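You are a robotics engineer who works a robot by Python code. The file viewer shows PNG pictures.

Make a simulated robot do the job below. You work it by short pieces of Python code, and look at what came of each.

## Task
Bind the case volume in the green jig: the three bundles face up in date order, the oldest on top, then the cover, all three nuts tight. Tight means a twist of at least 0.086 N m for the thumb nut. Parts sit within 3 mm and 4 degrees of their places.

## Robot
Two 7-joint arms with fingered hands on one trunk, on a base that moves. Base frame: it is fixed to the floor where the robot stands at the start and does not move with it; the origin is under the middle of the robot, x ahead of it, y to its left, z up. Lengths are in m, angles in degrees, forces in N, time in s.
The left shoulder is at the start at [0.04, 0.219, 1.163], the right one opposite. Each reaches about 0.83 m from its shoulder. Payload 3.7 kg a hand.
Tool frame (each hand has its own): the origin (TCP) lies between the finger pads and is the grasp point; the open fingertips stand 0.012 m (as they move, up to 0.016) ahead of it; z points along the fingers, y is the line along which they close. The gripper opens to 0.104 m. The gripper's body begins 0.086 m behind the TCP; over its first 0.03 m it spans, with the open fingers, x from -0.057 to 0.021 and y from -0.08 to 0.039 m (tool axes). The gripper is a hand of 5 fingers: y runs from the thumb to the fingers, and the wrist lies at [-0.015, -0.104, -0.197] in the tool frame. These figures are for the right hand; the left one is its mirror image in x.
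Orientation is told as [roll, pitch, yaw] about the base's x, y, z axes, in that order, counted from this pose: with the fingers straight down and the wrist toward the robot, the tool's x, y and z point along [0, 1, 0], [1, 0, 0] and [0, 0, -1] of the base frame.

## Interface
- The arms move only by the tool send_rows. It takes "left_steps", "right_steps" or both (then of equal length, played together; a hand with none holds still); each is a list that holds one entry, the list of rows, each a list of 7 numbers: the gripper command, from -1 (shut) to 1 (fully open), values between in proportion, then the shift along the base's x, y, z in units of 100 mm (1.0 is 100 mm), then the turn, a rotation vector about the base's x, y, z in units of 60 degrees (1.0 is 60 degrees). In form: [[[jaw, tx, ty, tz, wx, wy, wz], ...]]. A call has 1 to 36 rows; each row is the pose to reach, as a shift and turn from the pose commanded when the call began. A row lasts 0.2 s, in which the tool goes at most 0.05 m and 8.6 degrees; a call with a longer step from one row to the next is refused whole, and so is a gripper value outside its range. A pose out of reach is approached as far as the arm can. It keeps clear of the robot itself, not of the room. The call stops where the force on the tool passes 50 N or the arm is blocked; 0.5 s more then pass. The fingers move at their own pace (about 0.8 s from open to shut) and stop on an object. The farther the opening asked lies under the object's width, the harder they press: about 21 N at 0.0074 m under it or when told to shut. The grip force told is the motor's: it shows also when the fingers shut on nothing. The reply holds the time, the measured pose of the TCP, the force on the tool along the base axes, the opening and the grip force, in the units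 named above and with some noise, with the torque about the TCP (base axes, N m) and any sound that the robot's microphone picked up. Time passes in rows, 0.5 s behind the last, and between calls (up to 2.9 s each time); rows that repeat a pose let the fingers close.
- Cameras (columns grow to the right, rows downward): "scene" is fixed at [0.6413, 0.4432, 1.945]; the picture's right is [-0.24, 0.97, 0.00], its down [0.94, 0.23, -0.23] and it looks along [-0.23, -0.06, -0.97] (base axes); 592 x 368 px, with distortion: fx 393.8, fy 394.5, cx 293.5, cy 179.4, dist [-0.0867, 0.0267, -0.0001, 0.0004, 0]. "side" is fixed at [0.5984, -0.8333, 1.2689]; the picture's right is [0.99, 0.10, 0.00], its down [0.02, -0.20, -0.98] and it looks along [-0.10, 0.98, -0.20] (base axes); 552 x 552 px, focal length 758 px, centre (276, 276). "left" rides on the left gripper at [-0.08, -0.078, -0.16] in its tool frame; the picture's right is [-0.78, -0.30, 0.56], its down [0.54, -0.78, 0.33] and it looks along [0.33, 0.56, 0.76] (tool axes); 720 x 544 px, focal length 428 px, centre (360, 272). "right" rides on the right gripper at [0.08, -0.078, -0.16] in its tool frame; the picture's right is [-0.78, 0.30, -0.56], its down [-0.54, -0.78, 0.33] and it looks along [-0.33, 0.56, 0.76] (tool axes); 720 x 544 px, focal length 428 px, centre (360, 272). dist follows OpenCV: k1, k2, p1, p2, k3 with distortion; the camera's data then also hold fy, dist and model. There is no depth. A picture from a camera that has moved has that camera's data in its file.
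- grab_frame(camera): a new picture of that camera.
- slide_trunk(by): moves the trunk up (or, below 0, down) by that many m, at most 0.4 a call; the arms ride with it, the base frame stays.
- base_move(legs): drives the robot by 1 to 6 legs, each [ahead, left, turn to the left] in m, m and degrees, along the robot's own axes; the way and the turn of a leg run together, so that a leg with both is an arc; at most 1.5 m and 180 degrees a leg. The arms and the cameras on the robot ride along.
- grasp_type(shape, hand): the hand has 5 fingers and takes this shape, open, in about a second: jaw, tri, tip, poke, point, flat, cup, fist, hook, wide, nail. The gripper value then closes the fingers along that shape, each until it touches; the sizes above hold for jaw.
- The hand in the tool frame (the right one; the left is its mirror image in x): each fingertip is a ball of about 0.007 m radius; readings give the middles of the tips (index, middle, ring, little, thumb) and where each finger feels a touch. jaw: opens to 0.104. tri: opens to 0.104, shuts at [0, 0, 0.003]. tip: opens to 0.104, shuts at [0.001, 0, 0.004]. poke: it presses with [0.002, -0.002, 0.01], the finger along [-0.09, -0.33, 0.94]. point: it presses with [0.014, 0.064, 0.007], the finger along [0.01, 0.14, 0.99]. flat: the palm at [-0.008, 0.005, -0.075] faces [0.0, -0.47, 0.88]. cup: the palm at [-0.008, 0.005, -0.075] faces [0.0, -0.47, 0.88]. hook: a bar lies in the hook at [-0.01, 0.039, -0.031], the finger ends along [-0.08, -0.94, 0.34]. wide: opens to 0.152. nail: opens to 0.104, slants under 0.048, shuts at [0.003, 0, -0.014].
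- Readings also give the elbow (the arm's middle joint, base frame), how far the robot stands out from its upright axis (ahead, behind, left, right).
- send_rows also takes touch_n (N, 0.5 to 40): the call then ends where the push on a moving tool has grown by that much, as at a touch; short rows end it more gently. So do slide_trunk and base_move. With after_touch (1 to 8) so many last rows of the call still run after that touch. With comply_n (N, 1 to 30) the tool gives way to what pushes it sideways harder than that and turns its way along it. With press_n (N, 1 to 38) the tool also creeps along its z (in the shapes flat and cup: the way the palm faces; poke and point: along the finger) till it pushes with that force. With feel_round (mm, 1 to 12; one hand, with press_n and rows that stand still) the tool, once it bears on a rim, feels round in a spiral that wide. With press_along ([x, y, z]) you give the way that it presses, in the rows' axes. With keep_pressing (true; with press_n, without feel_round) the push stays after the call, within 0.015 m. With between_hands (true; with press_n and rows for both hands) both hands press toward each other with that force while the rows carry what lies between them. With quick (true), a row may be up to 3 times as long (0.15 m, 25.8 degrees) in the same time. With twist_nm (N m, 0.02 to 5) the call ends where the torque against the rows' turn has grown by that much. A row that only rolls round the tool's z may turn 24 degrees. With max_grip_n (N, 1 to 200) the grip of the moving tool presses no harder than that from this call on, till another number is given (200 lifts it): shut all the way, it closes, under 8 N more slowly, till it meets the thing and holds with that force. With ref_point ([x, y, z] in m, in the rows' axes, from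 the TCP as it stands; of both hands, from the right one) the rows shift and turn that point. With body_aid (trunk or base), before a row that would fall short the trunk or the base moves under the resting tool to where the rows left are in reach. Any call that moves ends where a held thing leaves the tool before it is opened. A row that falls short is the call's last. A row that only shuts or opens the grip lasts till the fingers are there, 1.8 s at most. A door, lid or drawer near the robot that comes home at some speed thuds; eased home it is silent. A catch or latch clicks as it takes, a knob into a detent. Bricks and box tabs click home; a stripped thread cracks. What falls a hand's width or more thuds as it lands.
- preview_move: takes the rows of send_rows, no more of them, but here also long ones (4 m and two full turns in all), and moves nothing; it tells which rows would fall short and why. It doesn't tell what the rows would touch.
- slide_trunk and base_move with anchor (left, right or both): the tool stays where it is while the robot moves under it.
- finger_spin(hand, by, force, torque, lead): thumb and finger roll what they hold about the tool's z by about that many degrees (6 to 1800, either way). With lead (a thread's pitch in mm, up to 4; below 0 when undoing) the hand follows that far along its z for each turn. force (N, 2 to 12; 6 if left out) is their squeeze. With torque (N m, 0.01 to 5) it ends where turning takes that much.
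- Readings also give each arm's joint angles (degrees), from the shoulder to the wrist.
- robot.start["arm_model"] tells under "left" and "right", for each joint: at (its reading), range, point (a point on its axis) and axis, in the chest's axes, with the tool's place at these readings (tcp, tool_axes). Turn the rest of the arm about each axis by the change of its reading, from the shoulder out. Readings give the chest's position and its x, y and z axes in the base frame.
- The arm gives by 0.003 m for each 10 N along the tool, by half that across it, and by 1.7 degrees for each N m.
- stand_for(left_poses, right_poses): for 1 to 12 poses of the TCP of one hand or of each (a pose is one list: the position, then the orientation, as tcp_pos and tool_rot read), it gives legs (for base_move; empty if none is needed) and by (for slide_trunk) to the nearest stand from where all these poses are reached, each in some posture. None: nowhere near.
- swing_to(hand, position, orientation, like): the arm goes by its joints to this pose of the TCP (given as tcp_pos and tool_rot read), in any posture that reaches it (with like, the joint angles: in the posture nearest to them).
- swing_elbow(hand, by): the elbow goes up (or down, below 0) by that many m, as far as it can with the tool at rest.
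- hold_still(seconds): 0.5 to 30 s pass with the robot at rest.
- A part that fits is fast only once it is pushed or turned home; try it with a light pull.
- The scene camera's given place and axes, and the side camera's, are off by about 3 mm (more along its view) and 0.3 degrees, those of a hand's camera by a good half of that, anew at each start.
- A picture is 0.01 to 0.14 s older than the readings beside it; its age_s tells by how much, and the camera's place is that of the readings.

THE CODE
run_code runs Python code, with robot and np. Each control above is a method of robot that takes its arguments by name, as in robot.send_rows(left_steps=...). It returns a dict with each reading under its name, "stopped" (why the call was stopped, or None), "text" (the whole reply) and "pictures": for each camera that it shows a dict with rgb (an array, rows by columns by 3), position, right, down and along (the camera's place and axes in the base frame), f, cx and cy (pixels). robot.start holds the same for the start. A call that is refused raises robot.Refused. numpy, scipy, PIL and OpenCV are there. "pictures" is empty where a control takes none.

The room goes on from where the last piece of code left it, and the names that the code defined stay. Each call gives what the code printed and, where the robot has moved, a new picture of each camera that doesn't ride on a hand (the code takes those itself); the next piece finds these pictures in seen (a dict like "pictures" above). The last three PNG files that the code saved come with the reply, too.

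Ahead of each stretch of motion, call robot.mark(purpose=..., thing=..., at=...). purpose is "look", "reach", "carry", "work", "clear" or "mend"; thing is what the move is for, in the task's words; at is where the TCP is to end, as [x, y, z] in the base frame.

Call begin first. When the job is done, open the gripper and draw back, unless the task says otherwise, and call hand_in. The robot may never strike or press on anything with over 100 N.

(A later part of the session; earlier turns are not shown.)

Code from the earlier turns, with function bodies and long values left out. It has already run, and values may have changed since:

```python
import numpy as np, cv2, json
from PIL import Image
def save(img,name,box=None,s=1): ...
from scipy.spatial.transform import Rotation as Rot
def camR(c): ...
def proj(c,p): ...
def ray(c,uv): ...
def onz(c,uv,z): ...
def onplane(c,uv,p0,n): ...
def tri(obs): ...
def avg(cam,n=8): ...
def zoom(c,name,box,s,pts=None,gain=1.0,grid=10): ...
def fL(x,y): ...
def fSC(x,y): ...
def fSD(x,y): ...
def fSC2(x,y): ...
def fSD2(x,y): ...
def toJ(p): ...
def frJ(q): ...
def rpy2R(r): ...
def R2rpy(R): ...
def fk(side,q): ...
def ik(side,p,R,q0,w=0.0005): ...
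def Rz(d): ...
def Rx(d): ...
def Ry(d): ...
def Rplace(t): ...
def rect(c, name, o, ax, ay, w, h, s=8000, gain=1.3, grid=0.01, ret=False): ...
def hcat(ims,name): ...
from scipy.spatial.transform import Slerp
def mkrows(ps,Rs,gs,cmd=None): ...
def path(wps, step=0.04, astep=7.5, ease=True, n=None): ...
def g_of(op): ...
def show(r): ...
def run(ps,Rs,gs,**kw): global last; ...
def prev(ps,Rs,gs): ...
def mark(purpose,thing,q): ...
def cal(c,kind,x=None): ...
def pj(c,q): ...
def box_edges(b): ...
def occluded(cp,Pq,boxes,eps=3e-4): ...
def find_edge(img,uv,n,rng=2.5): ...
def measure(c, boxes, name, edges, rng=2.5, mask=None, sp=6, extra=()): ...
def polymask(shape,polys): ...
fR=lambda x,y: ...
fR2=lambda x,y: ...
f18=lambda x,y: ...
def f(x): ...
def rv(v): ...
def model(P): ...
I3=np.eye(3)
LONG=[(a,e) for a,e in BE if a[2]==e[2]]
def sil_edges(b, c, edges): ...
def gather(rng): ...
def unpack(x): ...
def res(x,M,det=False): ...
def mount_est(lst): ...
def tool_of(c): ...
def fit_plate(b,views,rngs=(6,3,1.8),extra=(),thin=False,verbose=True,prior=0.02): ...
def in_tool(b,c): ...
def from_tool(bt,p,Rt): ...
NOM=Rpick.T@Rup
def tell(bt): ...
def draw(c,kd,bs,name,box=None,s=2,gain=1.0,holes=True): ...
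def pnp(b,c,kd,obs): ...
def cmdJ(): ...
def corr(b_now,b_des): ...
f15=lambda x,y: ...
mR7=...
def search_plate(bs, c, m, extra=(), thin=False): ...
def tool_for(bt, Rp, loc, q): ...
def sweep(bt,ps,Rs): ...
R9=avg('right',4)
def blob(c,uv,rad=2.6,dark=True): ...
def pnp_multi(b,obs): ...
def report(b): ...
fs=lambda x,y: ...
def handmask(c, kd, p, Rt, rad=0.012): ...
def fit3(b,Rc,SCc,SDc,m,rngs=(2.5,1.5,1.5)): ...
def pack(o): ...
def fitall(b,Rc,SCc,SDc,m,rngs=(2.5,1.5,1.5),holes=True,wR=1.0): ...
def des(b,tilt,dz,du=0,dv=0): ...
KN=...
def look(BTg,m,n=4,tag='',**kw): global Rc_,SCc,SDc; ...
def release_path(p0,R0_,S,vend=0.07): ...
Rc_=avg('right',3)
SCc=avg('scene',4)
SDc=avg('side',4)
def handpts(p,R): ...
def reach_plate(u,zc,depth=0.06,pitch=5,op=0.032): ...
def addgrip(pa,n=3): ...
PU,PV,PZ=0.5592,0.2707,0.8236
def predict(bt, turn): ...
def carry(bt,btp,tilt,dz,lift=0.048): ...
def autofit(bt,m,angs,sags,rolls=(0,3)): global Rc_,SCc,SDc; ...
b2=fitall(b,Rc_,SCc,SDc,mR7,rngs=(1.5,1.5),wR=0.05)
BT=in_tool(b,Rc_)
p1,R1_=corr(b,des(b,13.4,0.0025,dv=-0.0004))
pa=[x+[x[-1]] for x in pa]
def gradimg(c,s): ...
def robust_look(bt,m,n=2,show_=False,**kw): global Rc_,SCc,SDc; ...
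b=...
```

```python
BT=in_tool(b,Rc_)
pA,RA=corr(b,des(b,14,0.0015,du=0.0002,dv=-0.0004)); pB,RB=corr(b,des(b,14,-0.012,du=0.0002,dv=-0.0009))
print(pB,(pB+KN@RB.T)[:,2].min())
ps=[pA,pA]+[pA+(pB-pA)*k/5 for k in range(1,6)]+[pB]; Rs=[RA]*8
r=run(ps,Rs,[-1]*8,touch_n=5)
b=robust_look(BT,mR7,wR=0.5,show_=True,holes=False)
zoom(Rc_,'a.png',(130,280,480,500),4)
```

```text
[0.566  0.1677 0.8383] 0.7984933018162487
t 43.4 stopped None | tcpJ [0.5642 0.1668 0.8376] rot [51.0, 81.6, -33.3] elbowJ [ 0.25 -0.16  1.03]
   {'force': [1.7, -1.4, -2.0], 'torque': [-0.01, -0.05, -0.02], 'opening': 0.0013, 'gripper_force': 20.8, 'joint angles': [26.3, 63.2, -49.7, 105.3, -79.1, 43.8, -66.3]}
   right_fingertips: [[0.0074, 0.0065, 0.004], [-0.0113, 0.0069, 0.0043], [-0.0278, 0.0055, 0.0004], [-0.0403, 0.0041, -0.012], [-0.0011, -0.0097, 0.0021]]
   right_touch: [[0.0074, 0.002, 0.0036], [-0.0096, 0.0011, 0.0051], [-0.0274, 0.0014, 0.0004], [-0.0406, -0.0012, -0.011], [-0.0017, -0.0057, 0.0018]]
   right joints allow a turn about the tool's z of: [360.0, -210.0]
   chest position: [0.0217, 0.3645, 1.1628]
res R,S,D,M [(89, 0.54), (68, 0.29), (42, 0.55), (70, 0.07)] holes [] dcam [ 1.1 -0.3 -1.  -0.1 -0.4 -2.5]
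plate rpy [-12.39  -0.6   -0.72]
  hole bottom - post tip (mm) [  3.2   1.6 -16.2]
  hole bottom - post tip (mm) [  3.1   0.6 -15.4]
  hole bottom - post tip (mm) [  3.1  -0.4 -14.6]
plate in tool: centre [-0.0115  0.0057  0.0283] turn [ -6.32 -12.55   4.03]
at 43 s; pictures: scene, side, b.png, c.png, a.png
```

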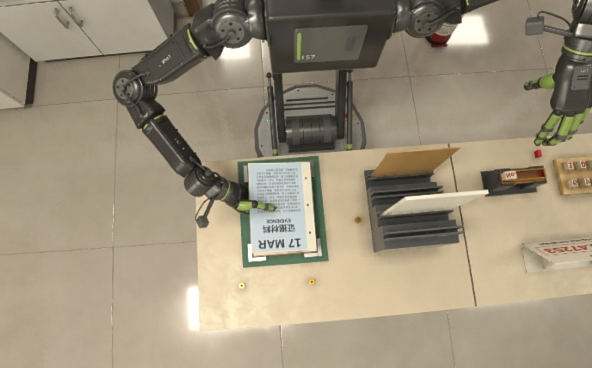

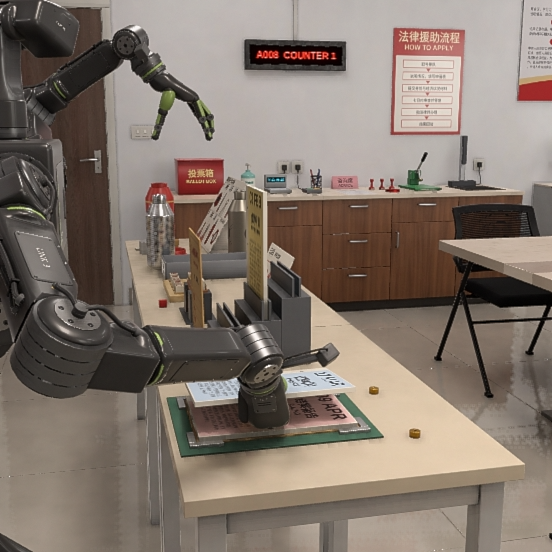

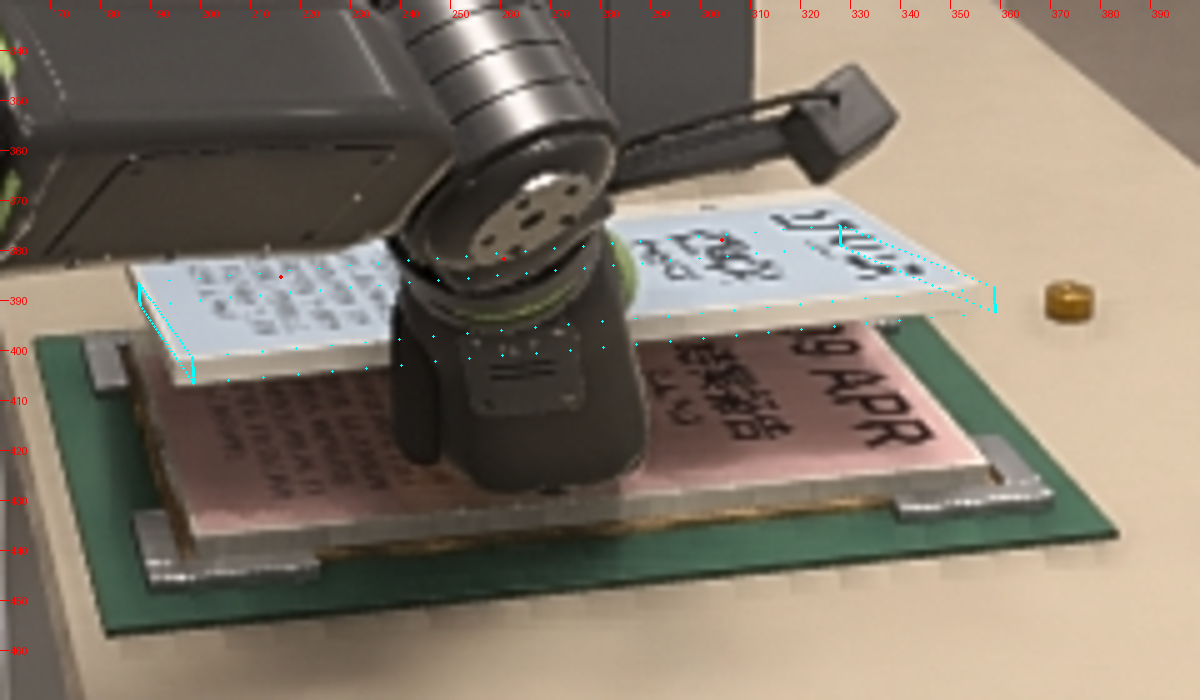

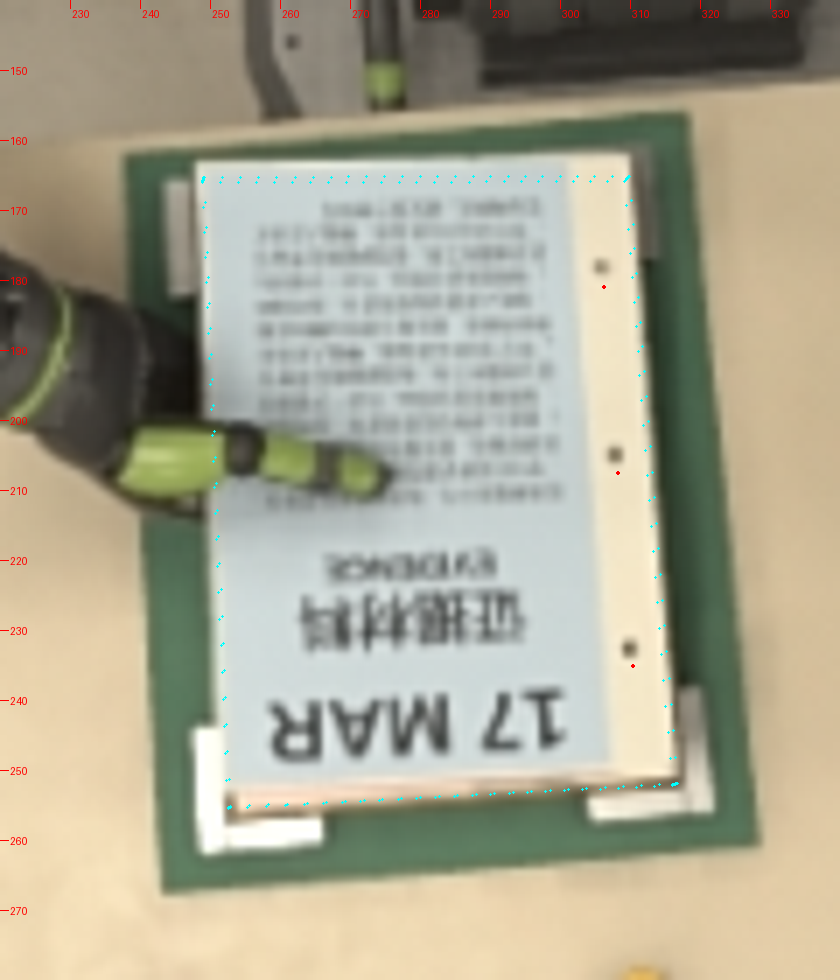

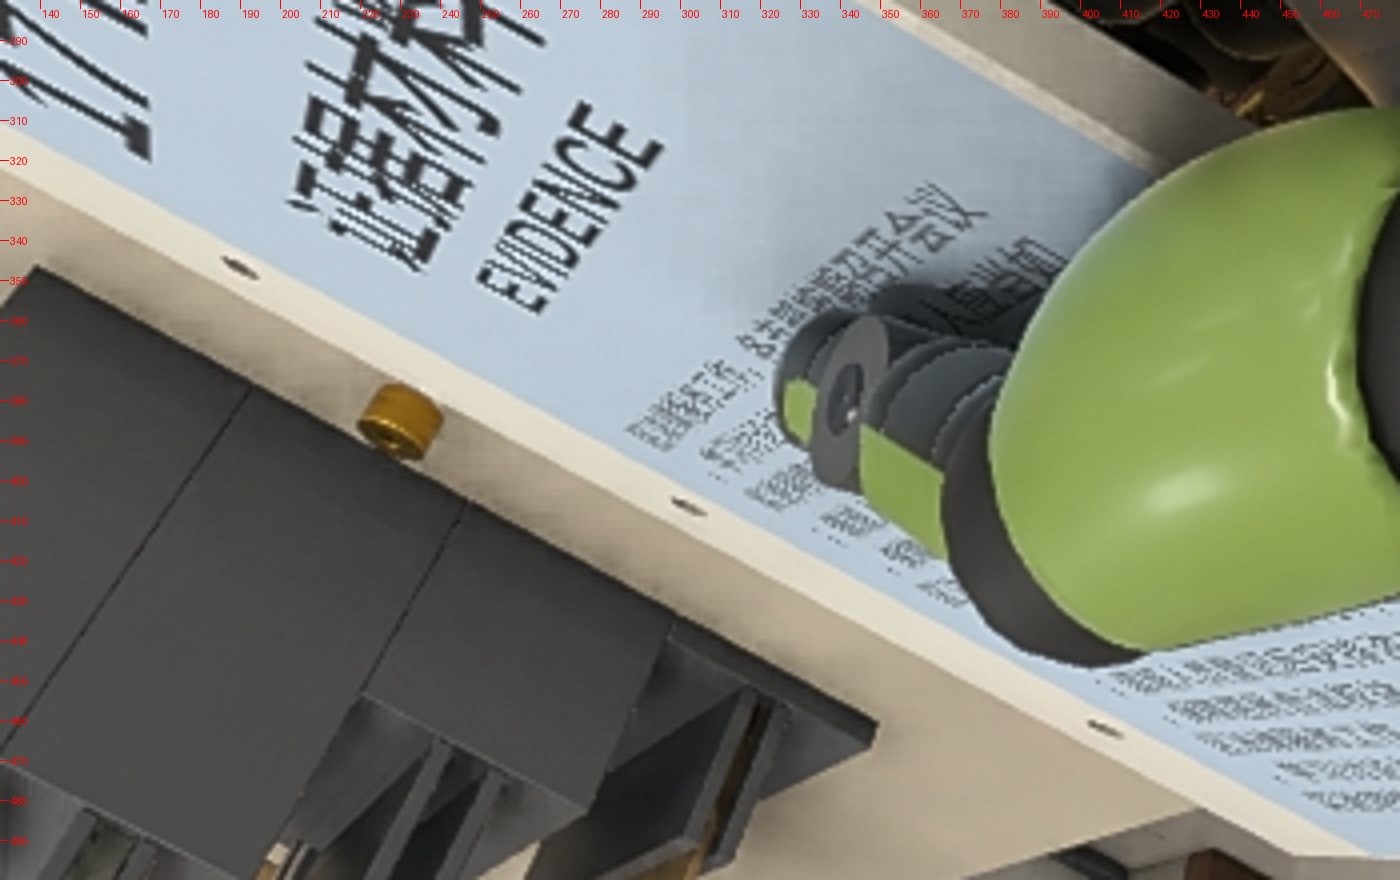

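```python
fs2=lambda x,y:(220+x/7,140+y/7); fr4=lambda x,y:(130+x/4,280+y/4); fd5=lambda x,y:(160+x/5,330+y/5)
hs=[blob(SCc,fs2(*p))[0] for p in [(601,267),(615,455),(629,649)]]
obs=[(SCc,'scene',[x,0.076,0.003],u) for x,u in zip((-0.08,0,0.08),hs)]
obs+=[(Rc_,'right',[x,0.076,0.004],fr4(*u)) for x,u in [(0.08,(240,268)),(0,(688,507)),(-0.08,(1105,728))]]
obs+=[(SCc,'scene',[-0.1285,-0.091,0.004],fs2(195,161)),(SDc,'side',[-0.1285,-0.091,-0.004],fd5(176,385)),(SDc,'side',[0.1285,-0.091,0.004],fd5(981,284))]
b=pnp_multi(b,obs); b=fitall(b,Rc_,SCc,SDc,mR7,rngs=(3,2,1.5),wR=0.5); report(b); tell(in_tool(b,Rc_))
draw(SDc,'side',[b],'b.png',box=(160,330,400,470),s=5); draw(SCc,'scene',[b],'c.png',box=(285,150,335,265),s=10)
bp=(np.array([PU,PV-0.076,0.791]),I3,b[2]); draw(Rc_,'right',[b,bp],'a.png',s=1.8)
```

```text
pnp res [ 0.2  0.3  0.2  0.3  0.1  0.3 -0.2 -0.3  0.3  0.   0.2  0.4  0.6  0.5  0.   0.3 -0.2 -0.3]
res R,S,D,M [(164, 0.09), (80, 0.16), (51, 0.2), (71, 0.04)] holes [0.05 0.04 0.07 0.03 0.04 0.05] dcam [ 1.2 -0.3 -1.   0.3 -0.3 -2.2]
plate rpy [-8.32 -1.12 -0.92]
  hole bottom - post tip (mm) [-2.3  1.8 -3.8]
  hole bottom - post tip (mm) [-2.3  0.5 -2.2]
  hole bottom - post tip (mm) [-2.4 -0.8 -0.7]
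plate in tool: centre [-0.016  -0.0024  0.0249] turn [ -2.22 -12.14   3.99]
at 43 s; pictures: b.png, c.png, a.png
```

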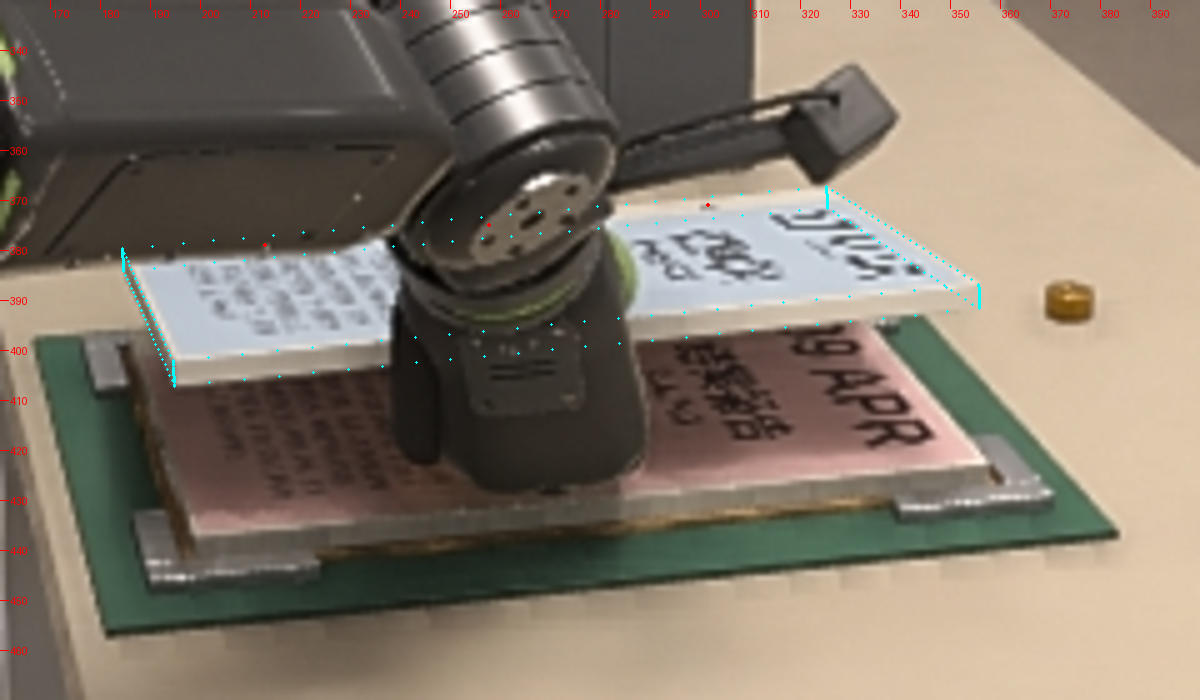

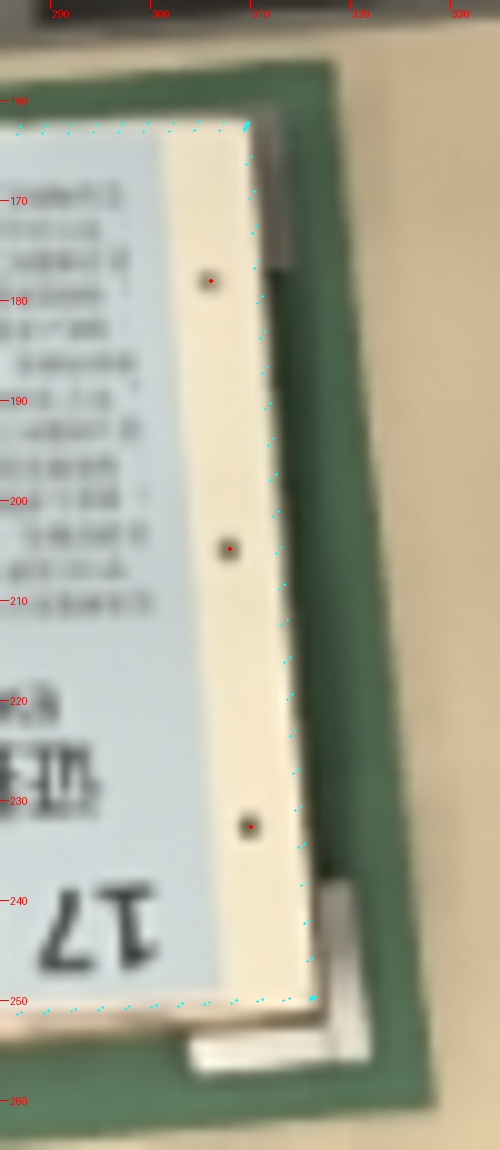

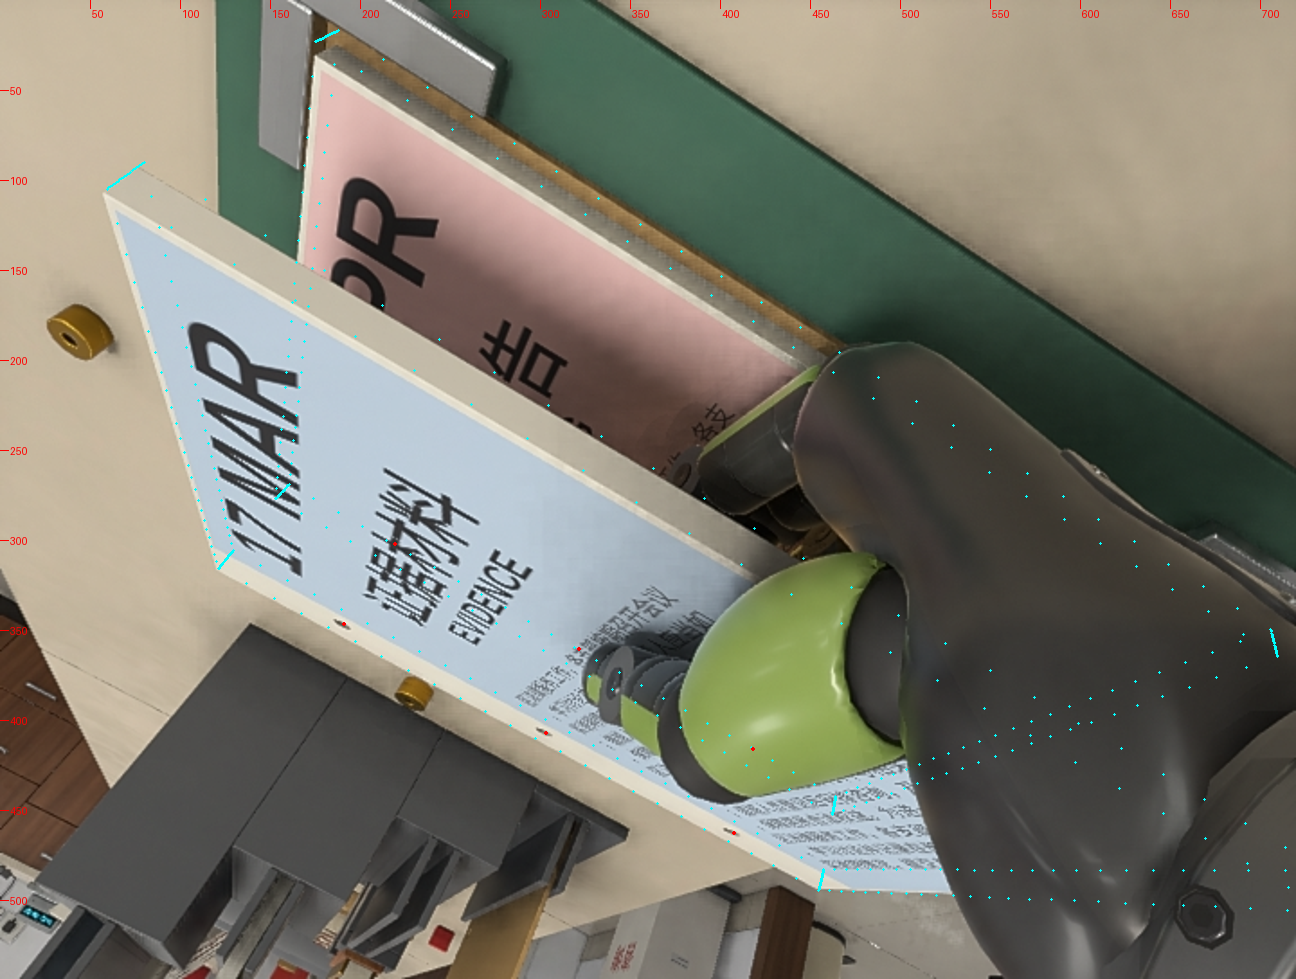

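```python
BT=in_tool(b,Rc_)
bd=des(b,8.3,-0.003,du=-0.0004,dv=-0.0003)
p1,R1_=corr(b,bd)
mark('work','the 17 MAR bundle',p1)
p0,R0_=cmdJ(); sl=Slerp([0,1],Rot.from_matrix([R0_,R1_]))
ps=[p0+(p1-p0)*k for k in (0.35,0.7,1,1,1)]; Rs=[sl(k).as_matrix() for k in (0.35,0.7,1,1,1)]
r=run(ps,Rs,[-1]*5)
Rc_=avg('right',2); zoom(Rc_,'d.png',(130,280,480,500),4)
def wide_look(bt,m,**kw):
    q=Rot.from_matrix(bt[1]@NOM.T).as_rotvec(degrees=True)
    return autofit(bt,m,q[1]+np.array([-1,0,1]),np.arange(-9,1,1.0),q[2]+np.array([-1,0,1]))
b=wide_look(BT,mR7); zoom(Rc_,'a.png',(130,280,480,500),4)
```

```text
t 45.4 stopped None | tcpJ [0.5693 0.1672 0.8375] rot [41.3, 82.1, -41.6] elbowJ [ 0.26 -0.15  1.03]
   {'force': [-0.3, 1.7, -3.0], 'torque': [-0.03, -0.05, -0.05], 'opening': 0.0015, 'gripper_force': 20.9, 'joint angles': [28.0, 62.0, -49.9, 103.2, -78.3, 47.2, -67.1]}
   right_mean force: [-0.54, 1.3, -2.91]
   right_fingertips: [[0.0012, 0.0084, 0.0044], [-0.0113, 0.0069, 0.0043], [-0.0261, 0.0032, -0.0008], [-0.0416, 0.0016, -0.0132], [0.0005, -0.0085, 0.0015]]
   right_touch: [[0.0014, 0.0044, 0.0043], [-0.0091, 0.003, 0.006], [-0.0259, -0.0006, -0.0007], -, [0.0, -0.0049, 0.002]]
   right joints allow a turn about the tool's z of: [310.0, -50.0]
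   chest position: [0.0216, 0.3649, 1.1628]
[(np.float64(12656.592823020485), np.float64(-11.138500434805454), np.float64(-6.0), np.float64(4.988322372227282), -0.003), (np.float64(12652.579333910653), np.float64(-12.138500434805454), np.float64(-6.0), np.float64(4.988322372227282), 0), (np.float64(12613.258476010593), np.float64(-12.138500434805454), np.float64(-6.0), np.float64(4.988322372227282), -0.003)]
res R,S,D,M [(66, 0.84), (96, 0.41), (31, 0.48), (66, 0.04)] holes [-0.    0.64  0.06  0.45 -0.02  0.22] dcam [ 1.2 -0.5 -4.2 14.9 -1.2 -5. ]
plate rpy [-11.22   3.68  -0.01]
  hole bottom - post tip (mm) [-1.3 -0.6 -1.5]
  hole bottom - post tip (mm) [-1.4 -0.7 -6.7]
  hole bottom - post tip (mm) [ -1.6  -0.7 -11.8]
plate in tool: centre [-0.0155 -0.0024  0.0264] turn [ -5.01 -12.31   7.07]
at 45 s; pictures: scene, side, b.png, c.png, a.png
```

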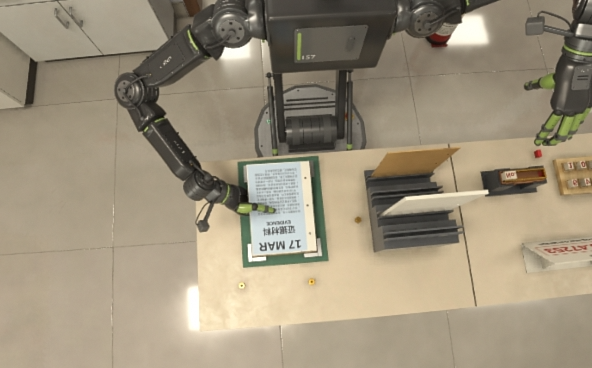

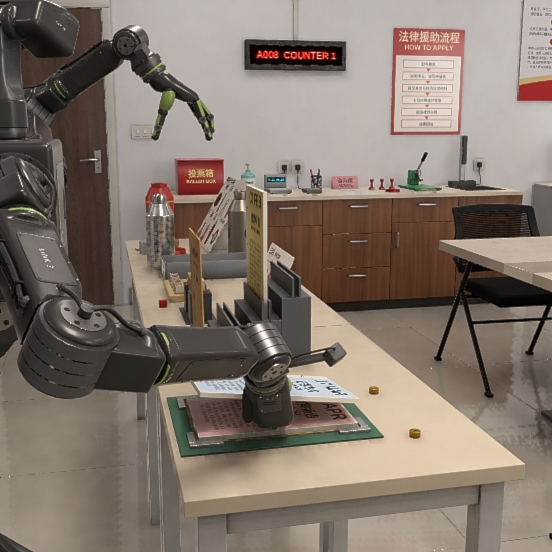

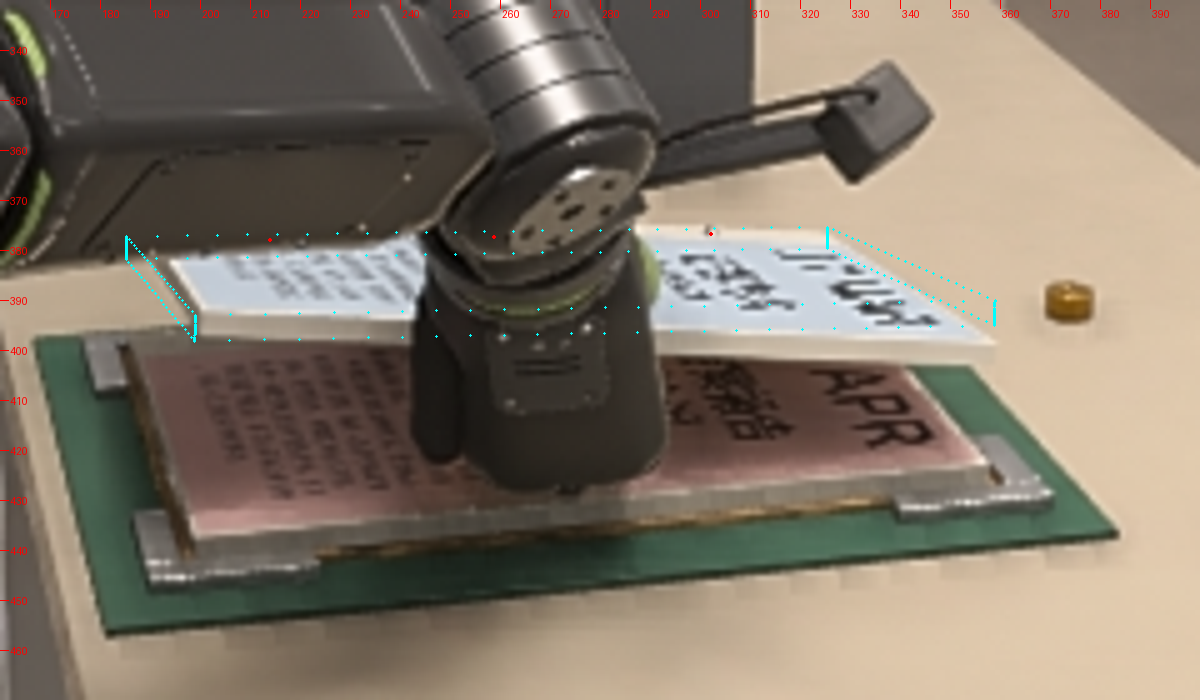

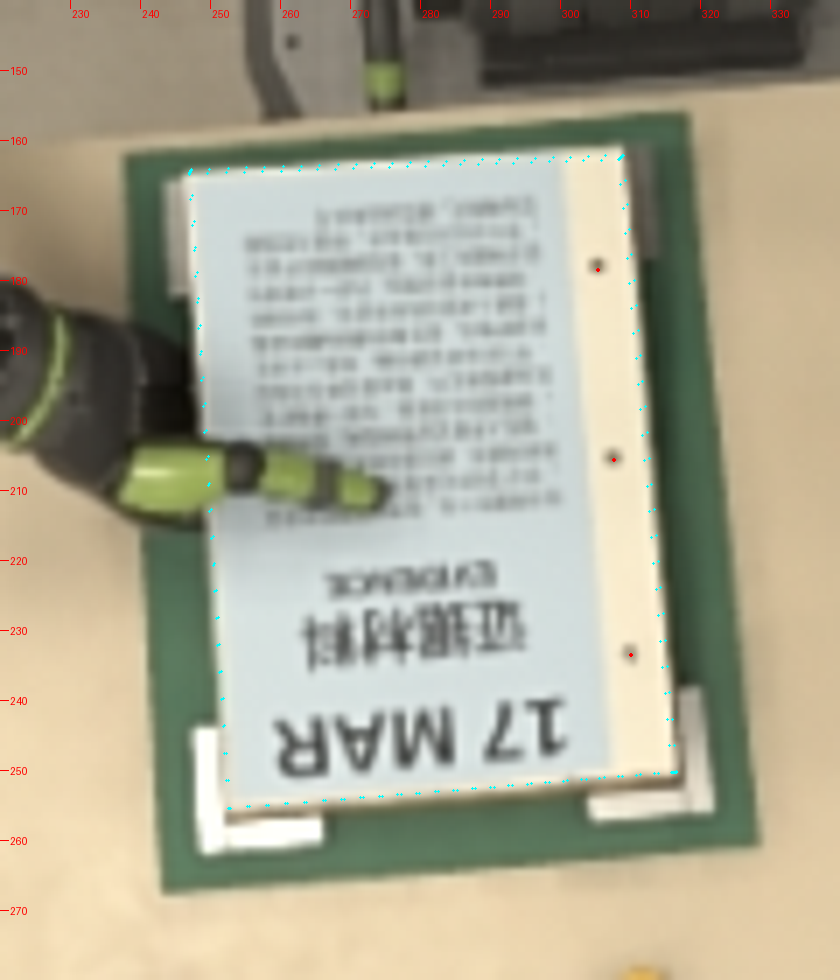

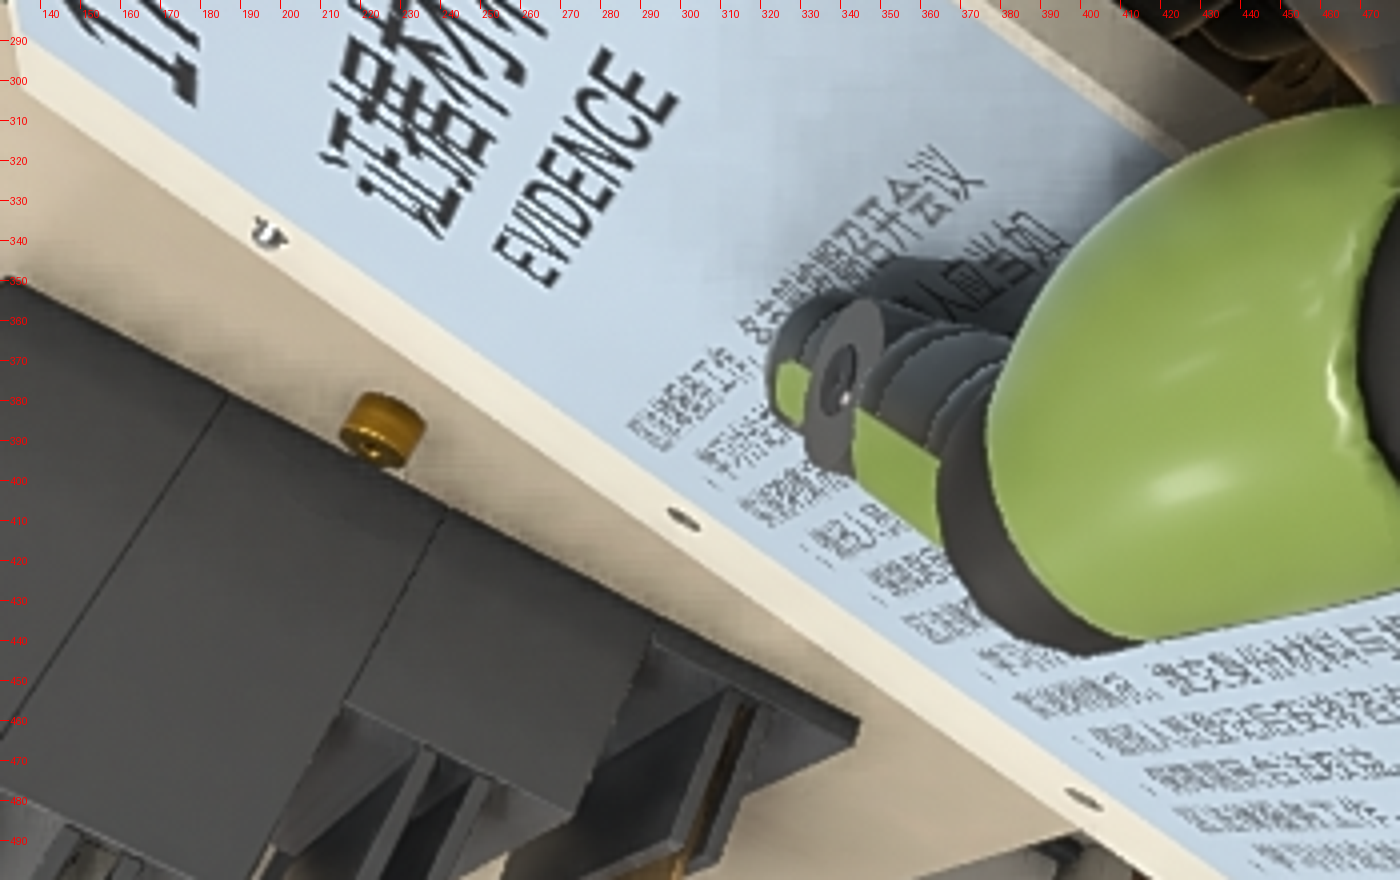

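```python
hs=[blob(SCc,fs2(*p))[0] for p in [(597,266),(613,457),(629,653)]]
obs=[(SCc,'scene',[x,0.076,0.003],u) for x,u in zip((-0.08,0,0.08),hs)]
obs+=[(Rc_,'right',[x,0.076,0.004],fr4(*u)) for x,u in [(0.08,(270,229)),(0,(684,518)),(-0.08,(1083,798))]]
obs+=[(SCc,'scene',[-0.1285,-0.091,0.004],fs2(182,176)),(SDc,'side',[-0.1285,-0.091,-0.004],fd5(200,334)),(SDc,'side',[0.1285,-0.091,0.004],fd5(996,342))]
b=pnp_multi(b,obs); b=fitall(b,Rc_,SCc,SDc,mR7,rngs=(3,2,1.5),wR=0.5,holes=False); report(b); tell(in_tool(b,Rc_))
p,Rt=tool_of(Rc_); pc,Rc=cmdJ(); print(p,pc,Rot.from_matrix(Rt@Rc.T).as_rotvec(degrees=True)); print('tool axes\n',Rt)
draw(SDc,'side',[b],'b.png',box=(160,330,400,470),s=5); draw(SCc,'scene',[b],'c.png',box=(285,150,335,265),s=10)
```

```text
pnp res [-0.  -0.   0.   0.2 -0.   0.1  0.2 -0.1 -0.2  0.   0.1  0.1  0.4 -0.4  0.1  0.2  0.3 -0.2]
res R,S,D,M [(165, 0.09), (96, 0.22), (42, 0.1), (75, 0.05)] holes [] dcam [ 0.3 -0.7 -0.4  0.3  0.3 -2.6]
plate rpy [-7.52  7.25 -0.03]
  hole bottom - post tip (mm) [-0.8 -0.3  8.5]
  hole bottom - post tip (mm) [-1.4 -0.4 -1.6]
  hole bottom - post tip (mm) [ -2.1  -0.4 -11.7]
plate in tool: centre [-0.0148 -0.0026  0.0257] turn [ -1.68 -12.48  11.  ]
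[0.5689 0.1673 0.8373] [0.57   0.1671 0.8373] [-0.1507  0.2463  0.2107]
tool axes
 [[ 0.9773  0.0678  0.2009]
 [-0.1919 -0.1205  0.974 ]
 [ 0.0902 -0.9904 -0.1047]]
at 45 s; pictures: b.png, c.png
```

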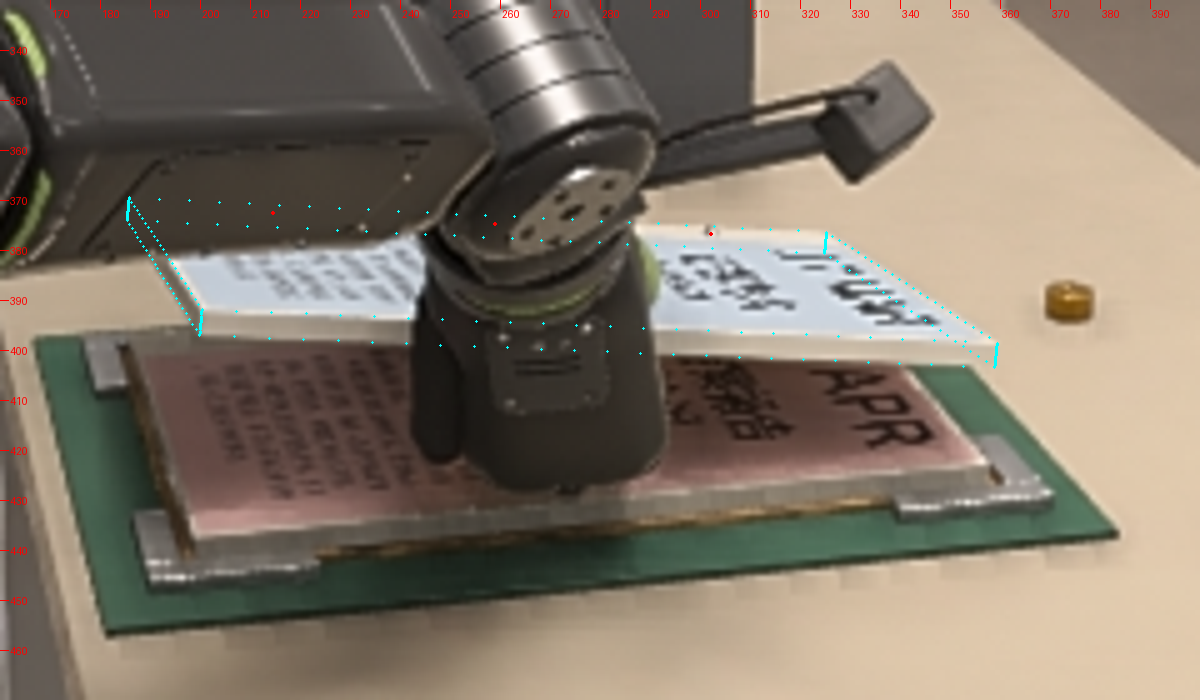

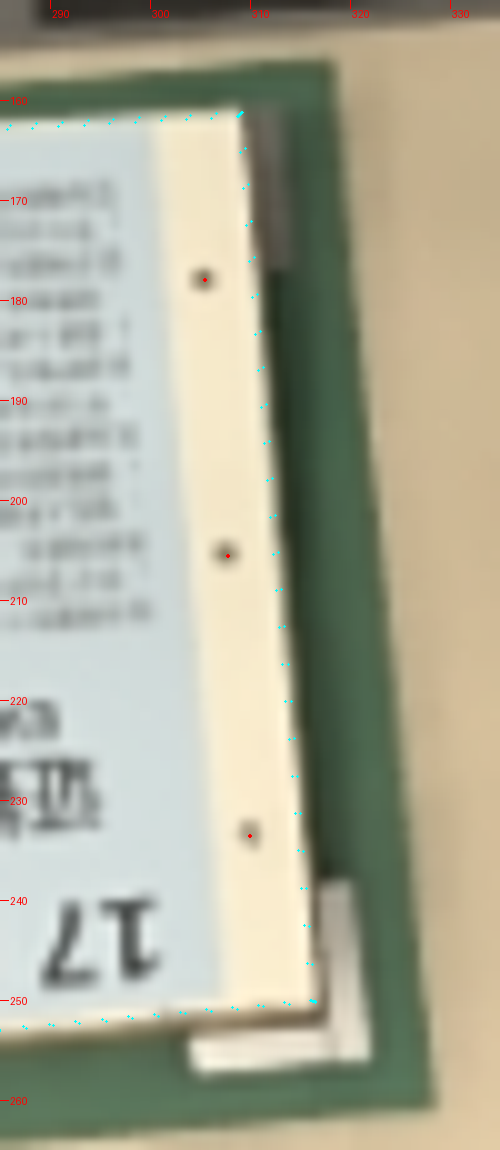

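```python
BT=in_tool(b,Rc_)
def des2(b,tilt,pitch,dz,du,dv):
    Rp=Ry(pitch)@Rx(-tilt); return (np.array([PU+du,PV+dv,PZ+dz])-Rp@[0,0.076,-b[2][2]],Rp,b[2])
seq=[(7.5,6.2,-0.002,-0.0013,0.0006),(8,4.5,-0.003,-0.0013,0.0007),(9,2.7,-0.005,-0.0013,0.0006),(10,1.2,-0.007,-0.0013,0.0005),(11,0.3,-0.009,-0.0013,0.0004),(11.5,0,-0.010,-0.0013,0.0004),(11.5,0,-0.010,-0.0013,0.0004)]
ps=[];Rs=[]
for s_ in seq:
    p,R=corr(b,des2(b,*s_)); ps.append(p); Rs.append(R); K=p+KN@R.T; print(p,K[:,2].round(4))
```

```text
[0.5699 0.1681 0.8371] [0.7972 0.804  0.7993 0.808  0.8057 0.8141 0.8115]
[0.5695 0.1683 0.8373] [0.7974 0.8043 0.7989 0.8086 0.8046 0.8129 0.8127]
[0.569  0.1685 0.8375] [0.7977 0.8052 0.7986 0.8095 0.8037 0.8121 0.8145]
[0.5686 0.1688 0.8375] [0.7981 0.8061 0.7985 0.8103 0.803  0.8117 0.8164]
[0.5683 0.1691 0.8375] [0.7985 0.8072 0.7986 0.811  0.8028 0.8119 0.818 ]
[0.5681 0.1693 0.8374] [0.7987 0.8077 0.7987 0.8113 0.8027 0.8121 0.8187]
[0.5681 0.1693 0.8374] [0.7987 0.8077 0.7987 0.8113 0.8027 0.8121 0.8187]
at 45 s; pictures: none, as the robot has not moved
```

```python
r=run(ps,Rs,[-1]*len(ps))
Rc_=avg('right',2); SCc=avg('scene',4); SDc=avg('side',3)
zoom(Rc_,'a.png',(100,250,480,520),3.6); zoom(SDc,'b.png',(160,330,400,470),5); zoom(SCc,'c.png',(220,140,340,280),7)
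```

```text
t 46.9 stopped None | tcpJ [0.5655 0.1688 0.838 ] rot [58.4, 74.5, -24.8] elbowJ [ 0.25 -0.16  1.03]
   {'force': [-1.3, 0.4, -2.3], 'torque': [-0.02, 0.0, 0.01], 'opening': 0.0006, 'gripper_force': 21.2, 'joint angles': [26.5, 63.8, -50.7, 107.8, -86.8, 40.7, -65.2]}
   right_fingertips: [[0.0066, 0.008, 0.0044], [-0.012, 0.006, 0.0041], [-0.0273, 0.0058, -0.0006], [-0.0416, 0.0016, -0.0132], [0.0033, -0.0091, 0.0028]]
   right_touch: [[0.0091, 0.0032, 0.0046], [-0.009, 0.002, 0.0041], [-0.0267, -0.0008, 0.0006], [-0.042, -0.0031, -0.0131], [0.0015, -0.0039, 0.0021]]
   right joints allow a turn about the tool's z of: [360.0, -200.0]
   chest position: [0.021, 0.3647, 1.1628]
at 47 s; pictures: scene, side, a.png, b.png, c.png
```

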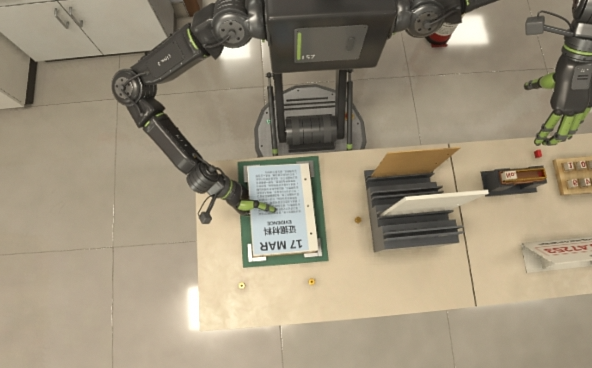

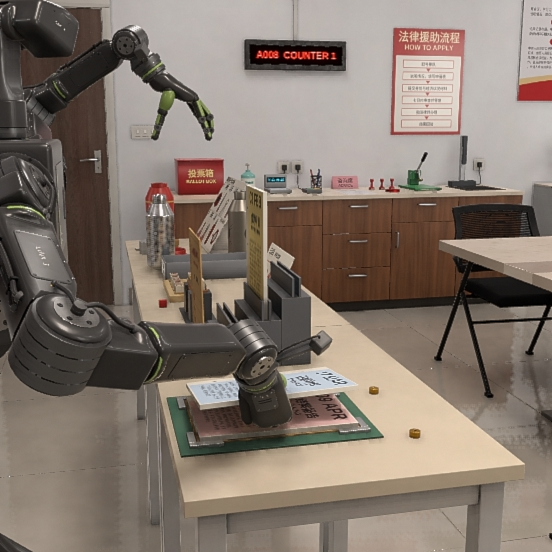

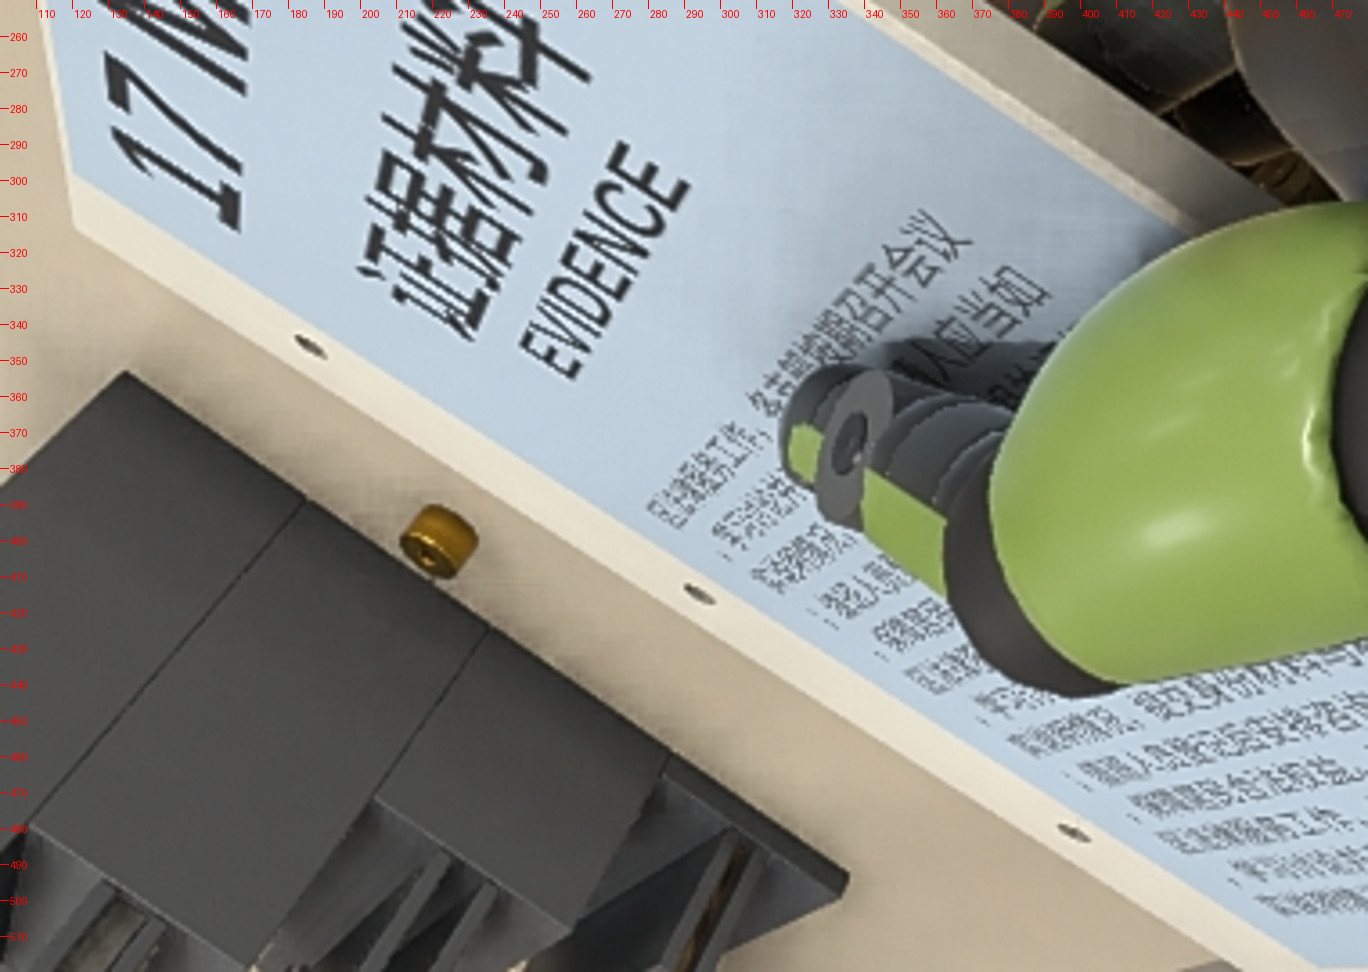

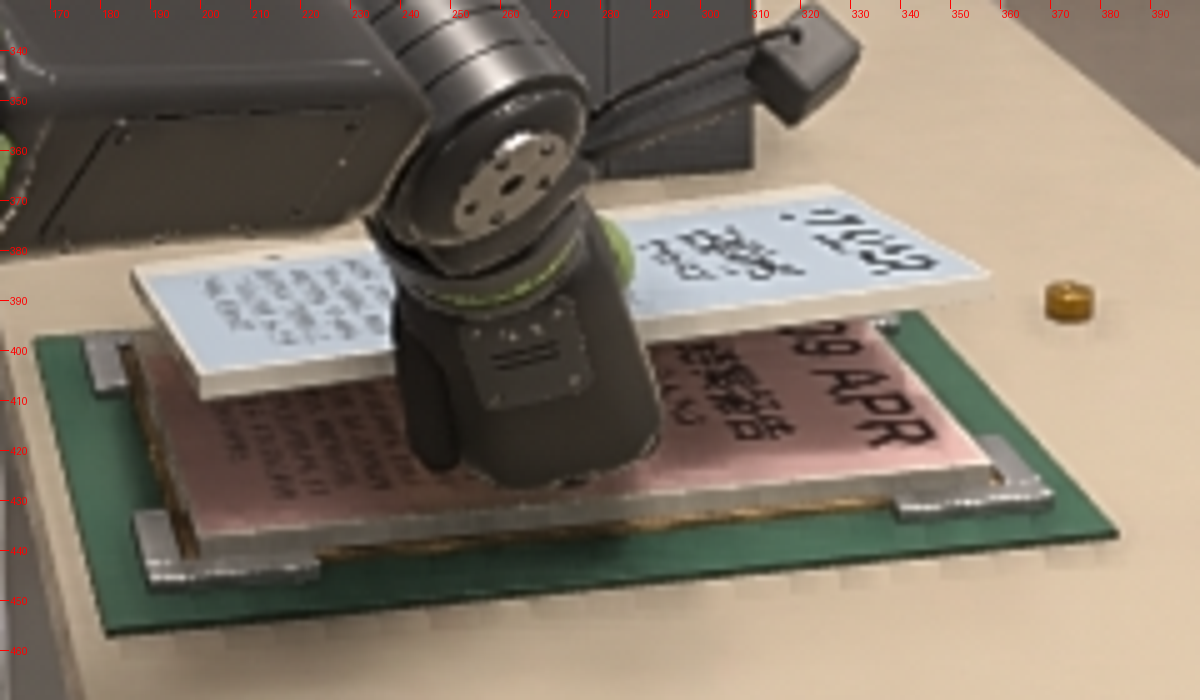

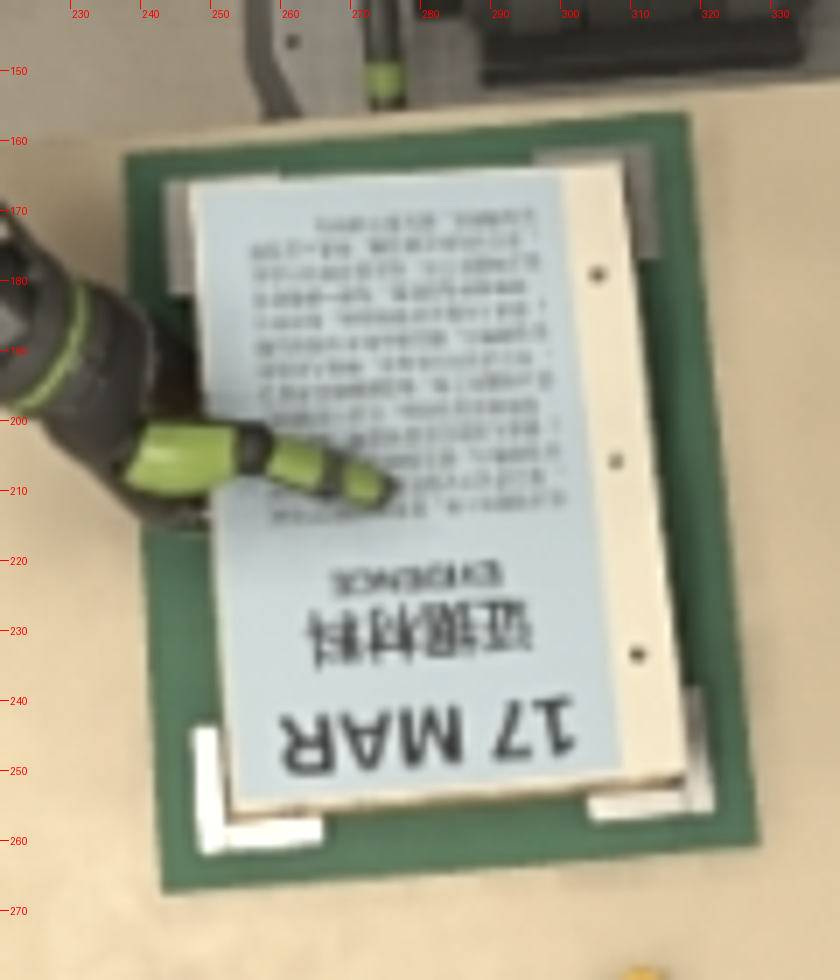

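```python
fr36=lambda x,y:(100+x/3.6,250+y/3.6)
hs=[blob(SCc,fs2(*p))[0] for p in [(598,274),(616,461),(638,655)]]
obs=[(SCc,'scene',[x,0.076,0.003],u) for x,u in zip((-0.08,0,0.08),hs)]
obs+=[(Rc_,'right',[x,0.076,0.004],fr36(*u)) for x,u in [(0.08,(311,346)),(0,(700,594)),(-0.08,(1073,832))]]
obs+=[(SCc,'scene',[-0.1285,-0.091,0.004],fs2(190,183)),(SDc,'side',[-0.1285,-0.091,-0.004],fd5(201,399)),(SDc,'side',[0.1285,-0.091,0.004],fd5(992,272))]
b=pnp_multi(b,obs); b=fitall(b,Rc_,SCc,SDc,mR7,rngs=(3,2,1.5),wR=0.5,holes=False); report(b); tell(in_tool(b,Rc_))
p,Rt=tool_of(Rc_); pc,Rc=cmdJ(); print(p,pc,Rot.from_matrix(Rt@Rc.T).as_rotvec(degrees=True))
zoom(Rc_,'a.png',(0,0,720,544),1.9,grid=50)
hcat([rect(Rc_,None,[0.70,0.09,0.7875],[-1,0,0],[0,1,0],0.08,0.06,s=9000,ret=True),rect(R9,None,[0.70,0.09,0.7875],[-1,0,0],[0,1,0],0.08,0.06,s=9000,ret=True)],'b.png')
ims=[]
for x in (0.08,0,-0.08):
    u=pj(cal(Rc_,'right'),b[0]+b[1]@[x,0.076,0.004])[0].astype(int); ims.append(Image.fromarray(Rc_['rgb']).crop((u[0]-12,u[1]-12,u[0]+12,u[1]+12)).resize((432,432),Image.BICUBIC))
hcat(ims,'c.png')
```

```text
pnp res [-0.1 -0.2  0.2 -0.2  0.1 -0.3 -0.   0.  -0.2 -0.1  0.1 -0.   0.1 -0.1 -0.3 -0.   0.4  0.1]
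res R,S,D,M [(161, 0.28), (91, 0.23), (52, 0.23), (69, 0.17)] holes [] dcam [-0.7 -1.3 -0.5  1.7 -1.4 -3.3]
plate rpy [-8.48 -1.72  1.08]
  hole bottom - post tip (mm) [ 1.  -0.4 -6.3]
  hole bottom - post tip (mm) [ 0.9  1.1 -3.9]
  hole bottom - post tip (mm) [ 0.9  2.6 -1.5]
plate in tool: centre [-0.0101 -0.0033  0.0267] turn [  1.42 -13.31   9.55]
[0.5656 0.169  0.8377] [0.5681 0.1693 0.8374] [ 0.0429  0.0955 -0.1143]
at 47 s; pictures: a.png, b.png, c.png
```

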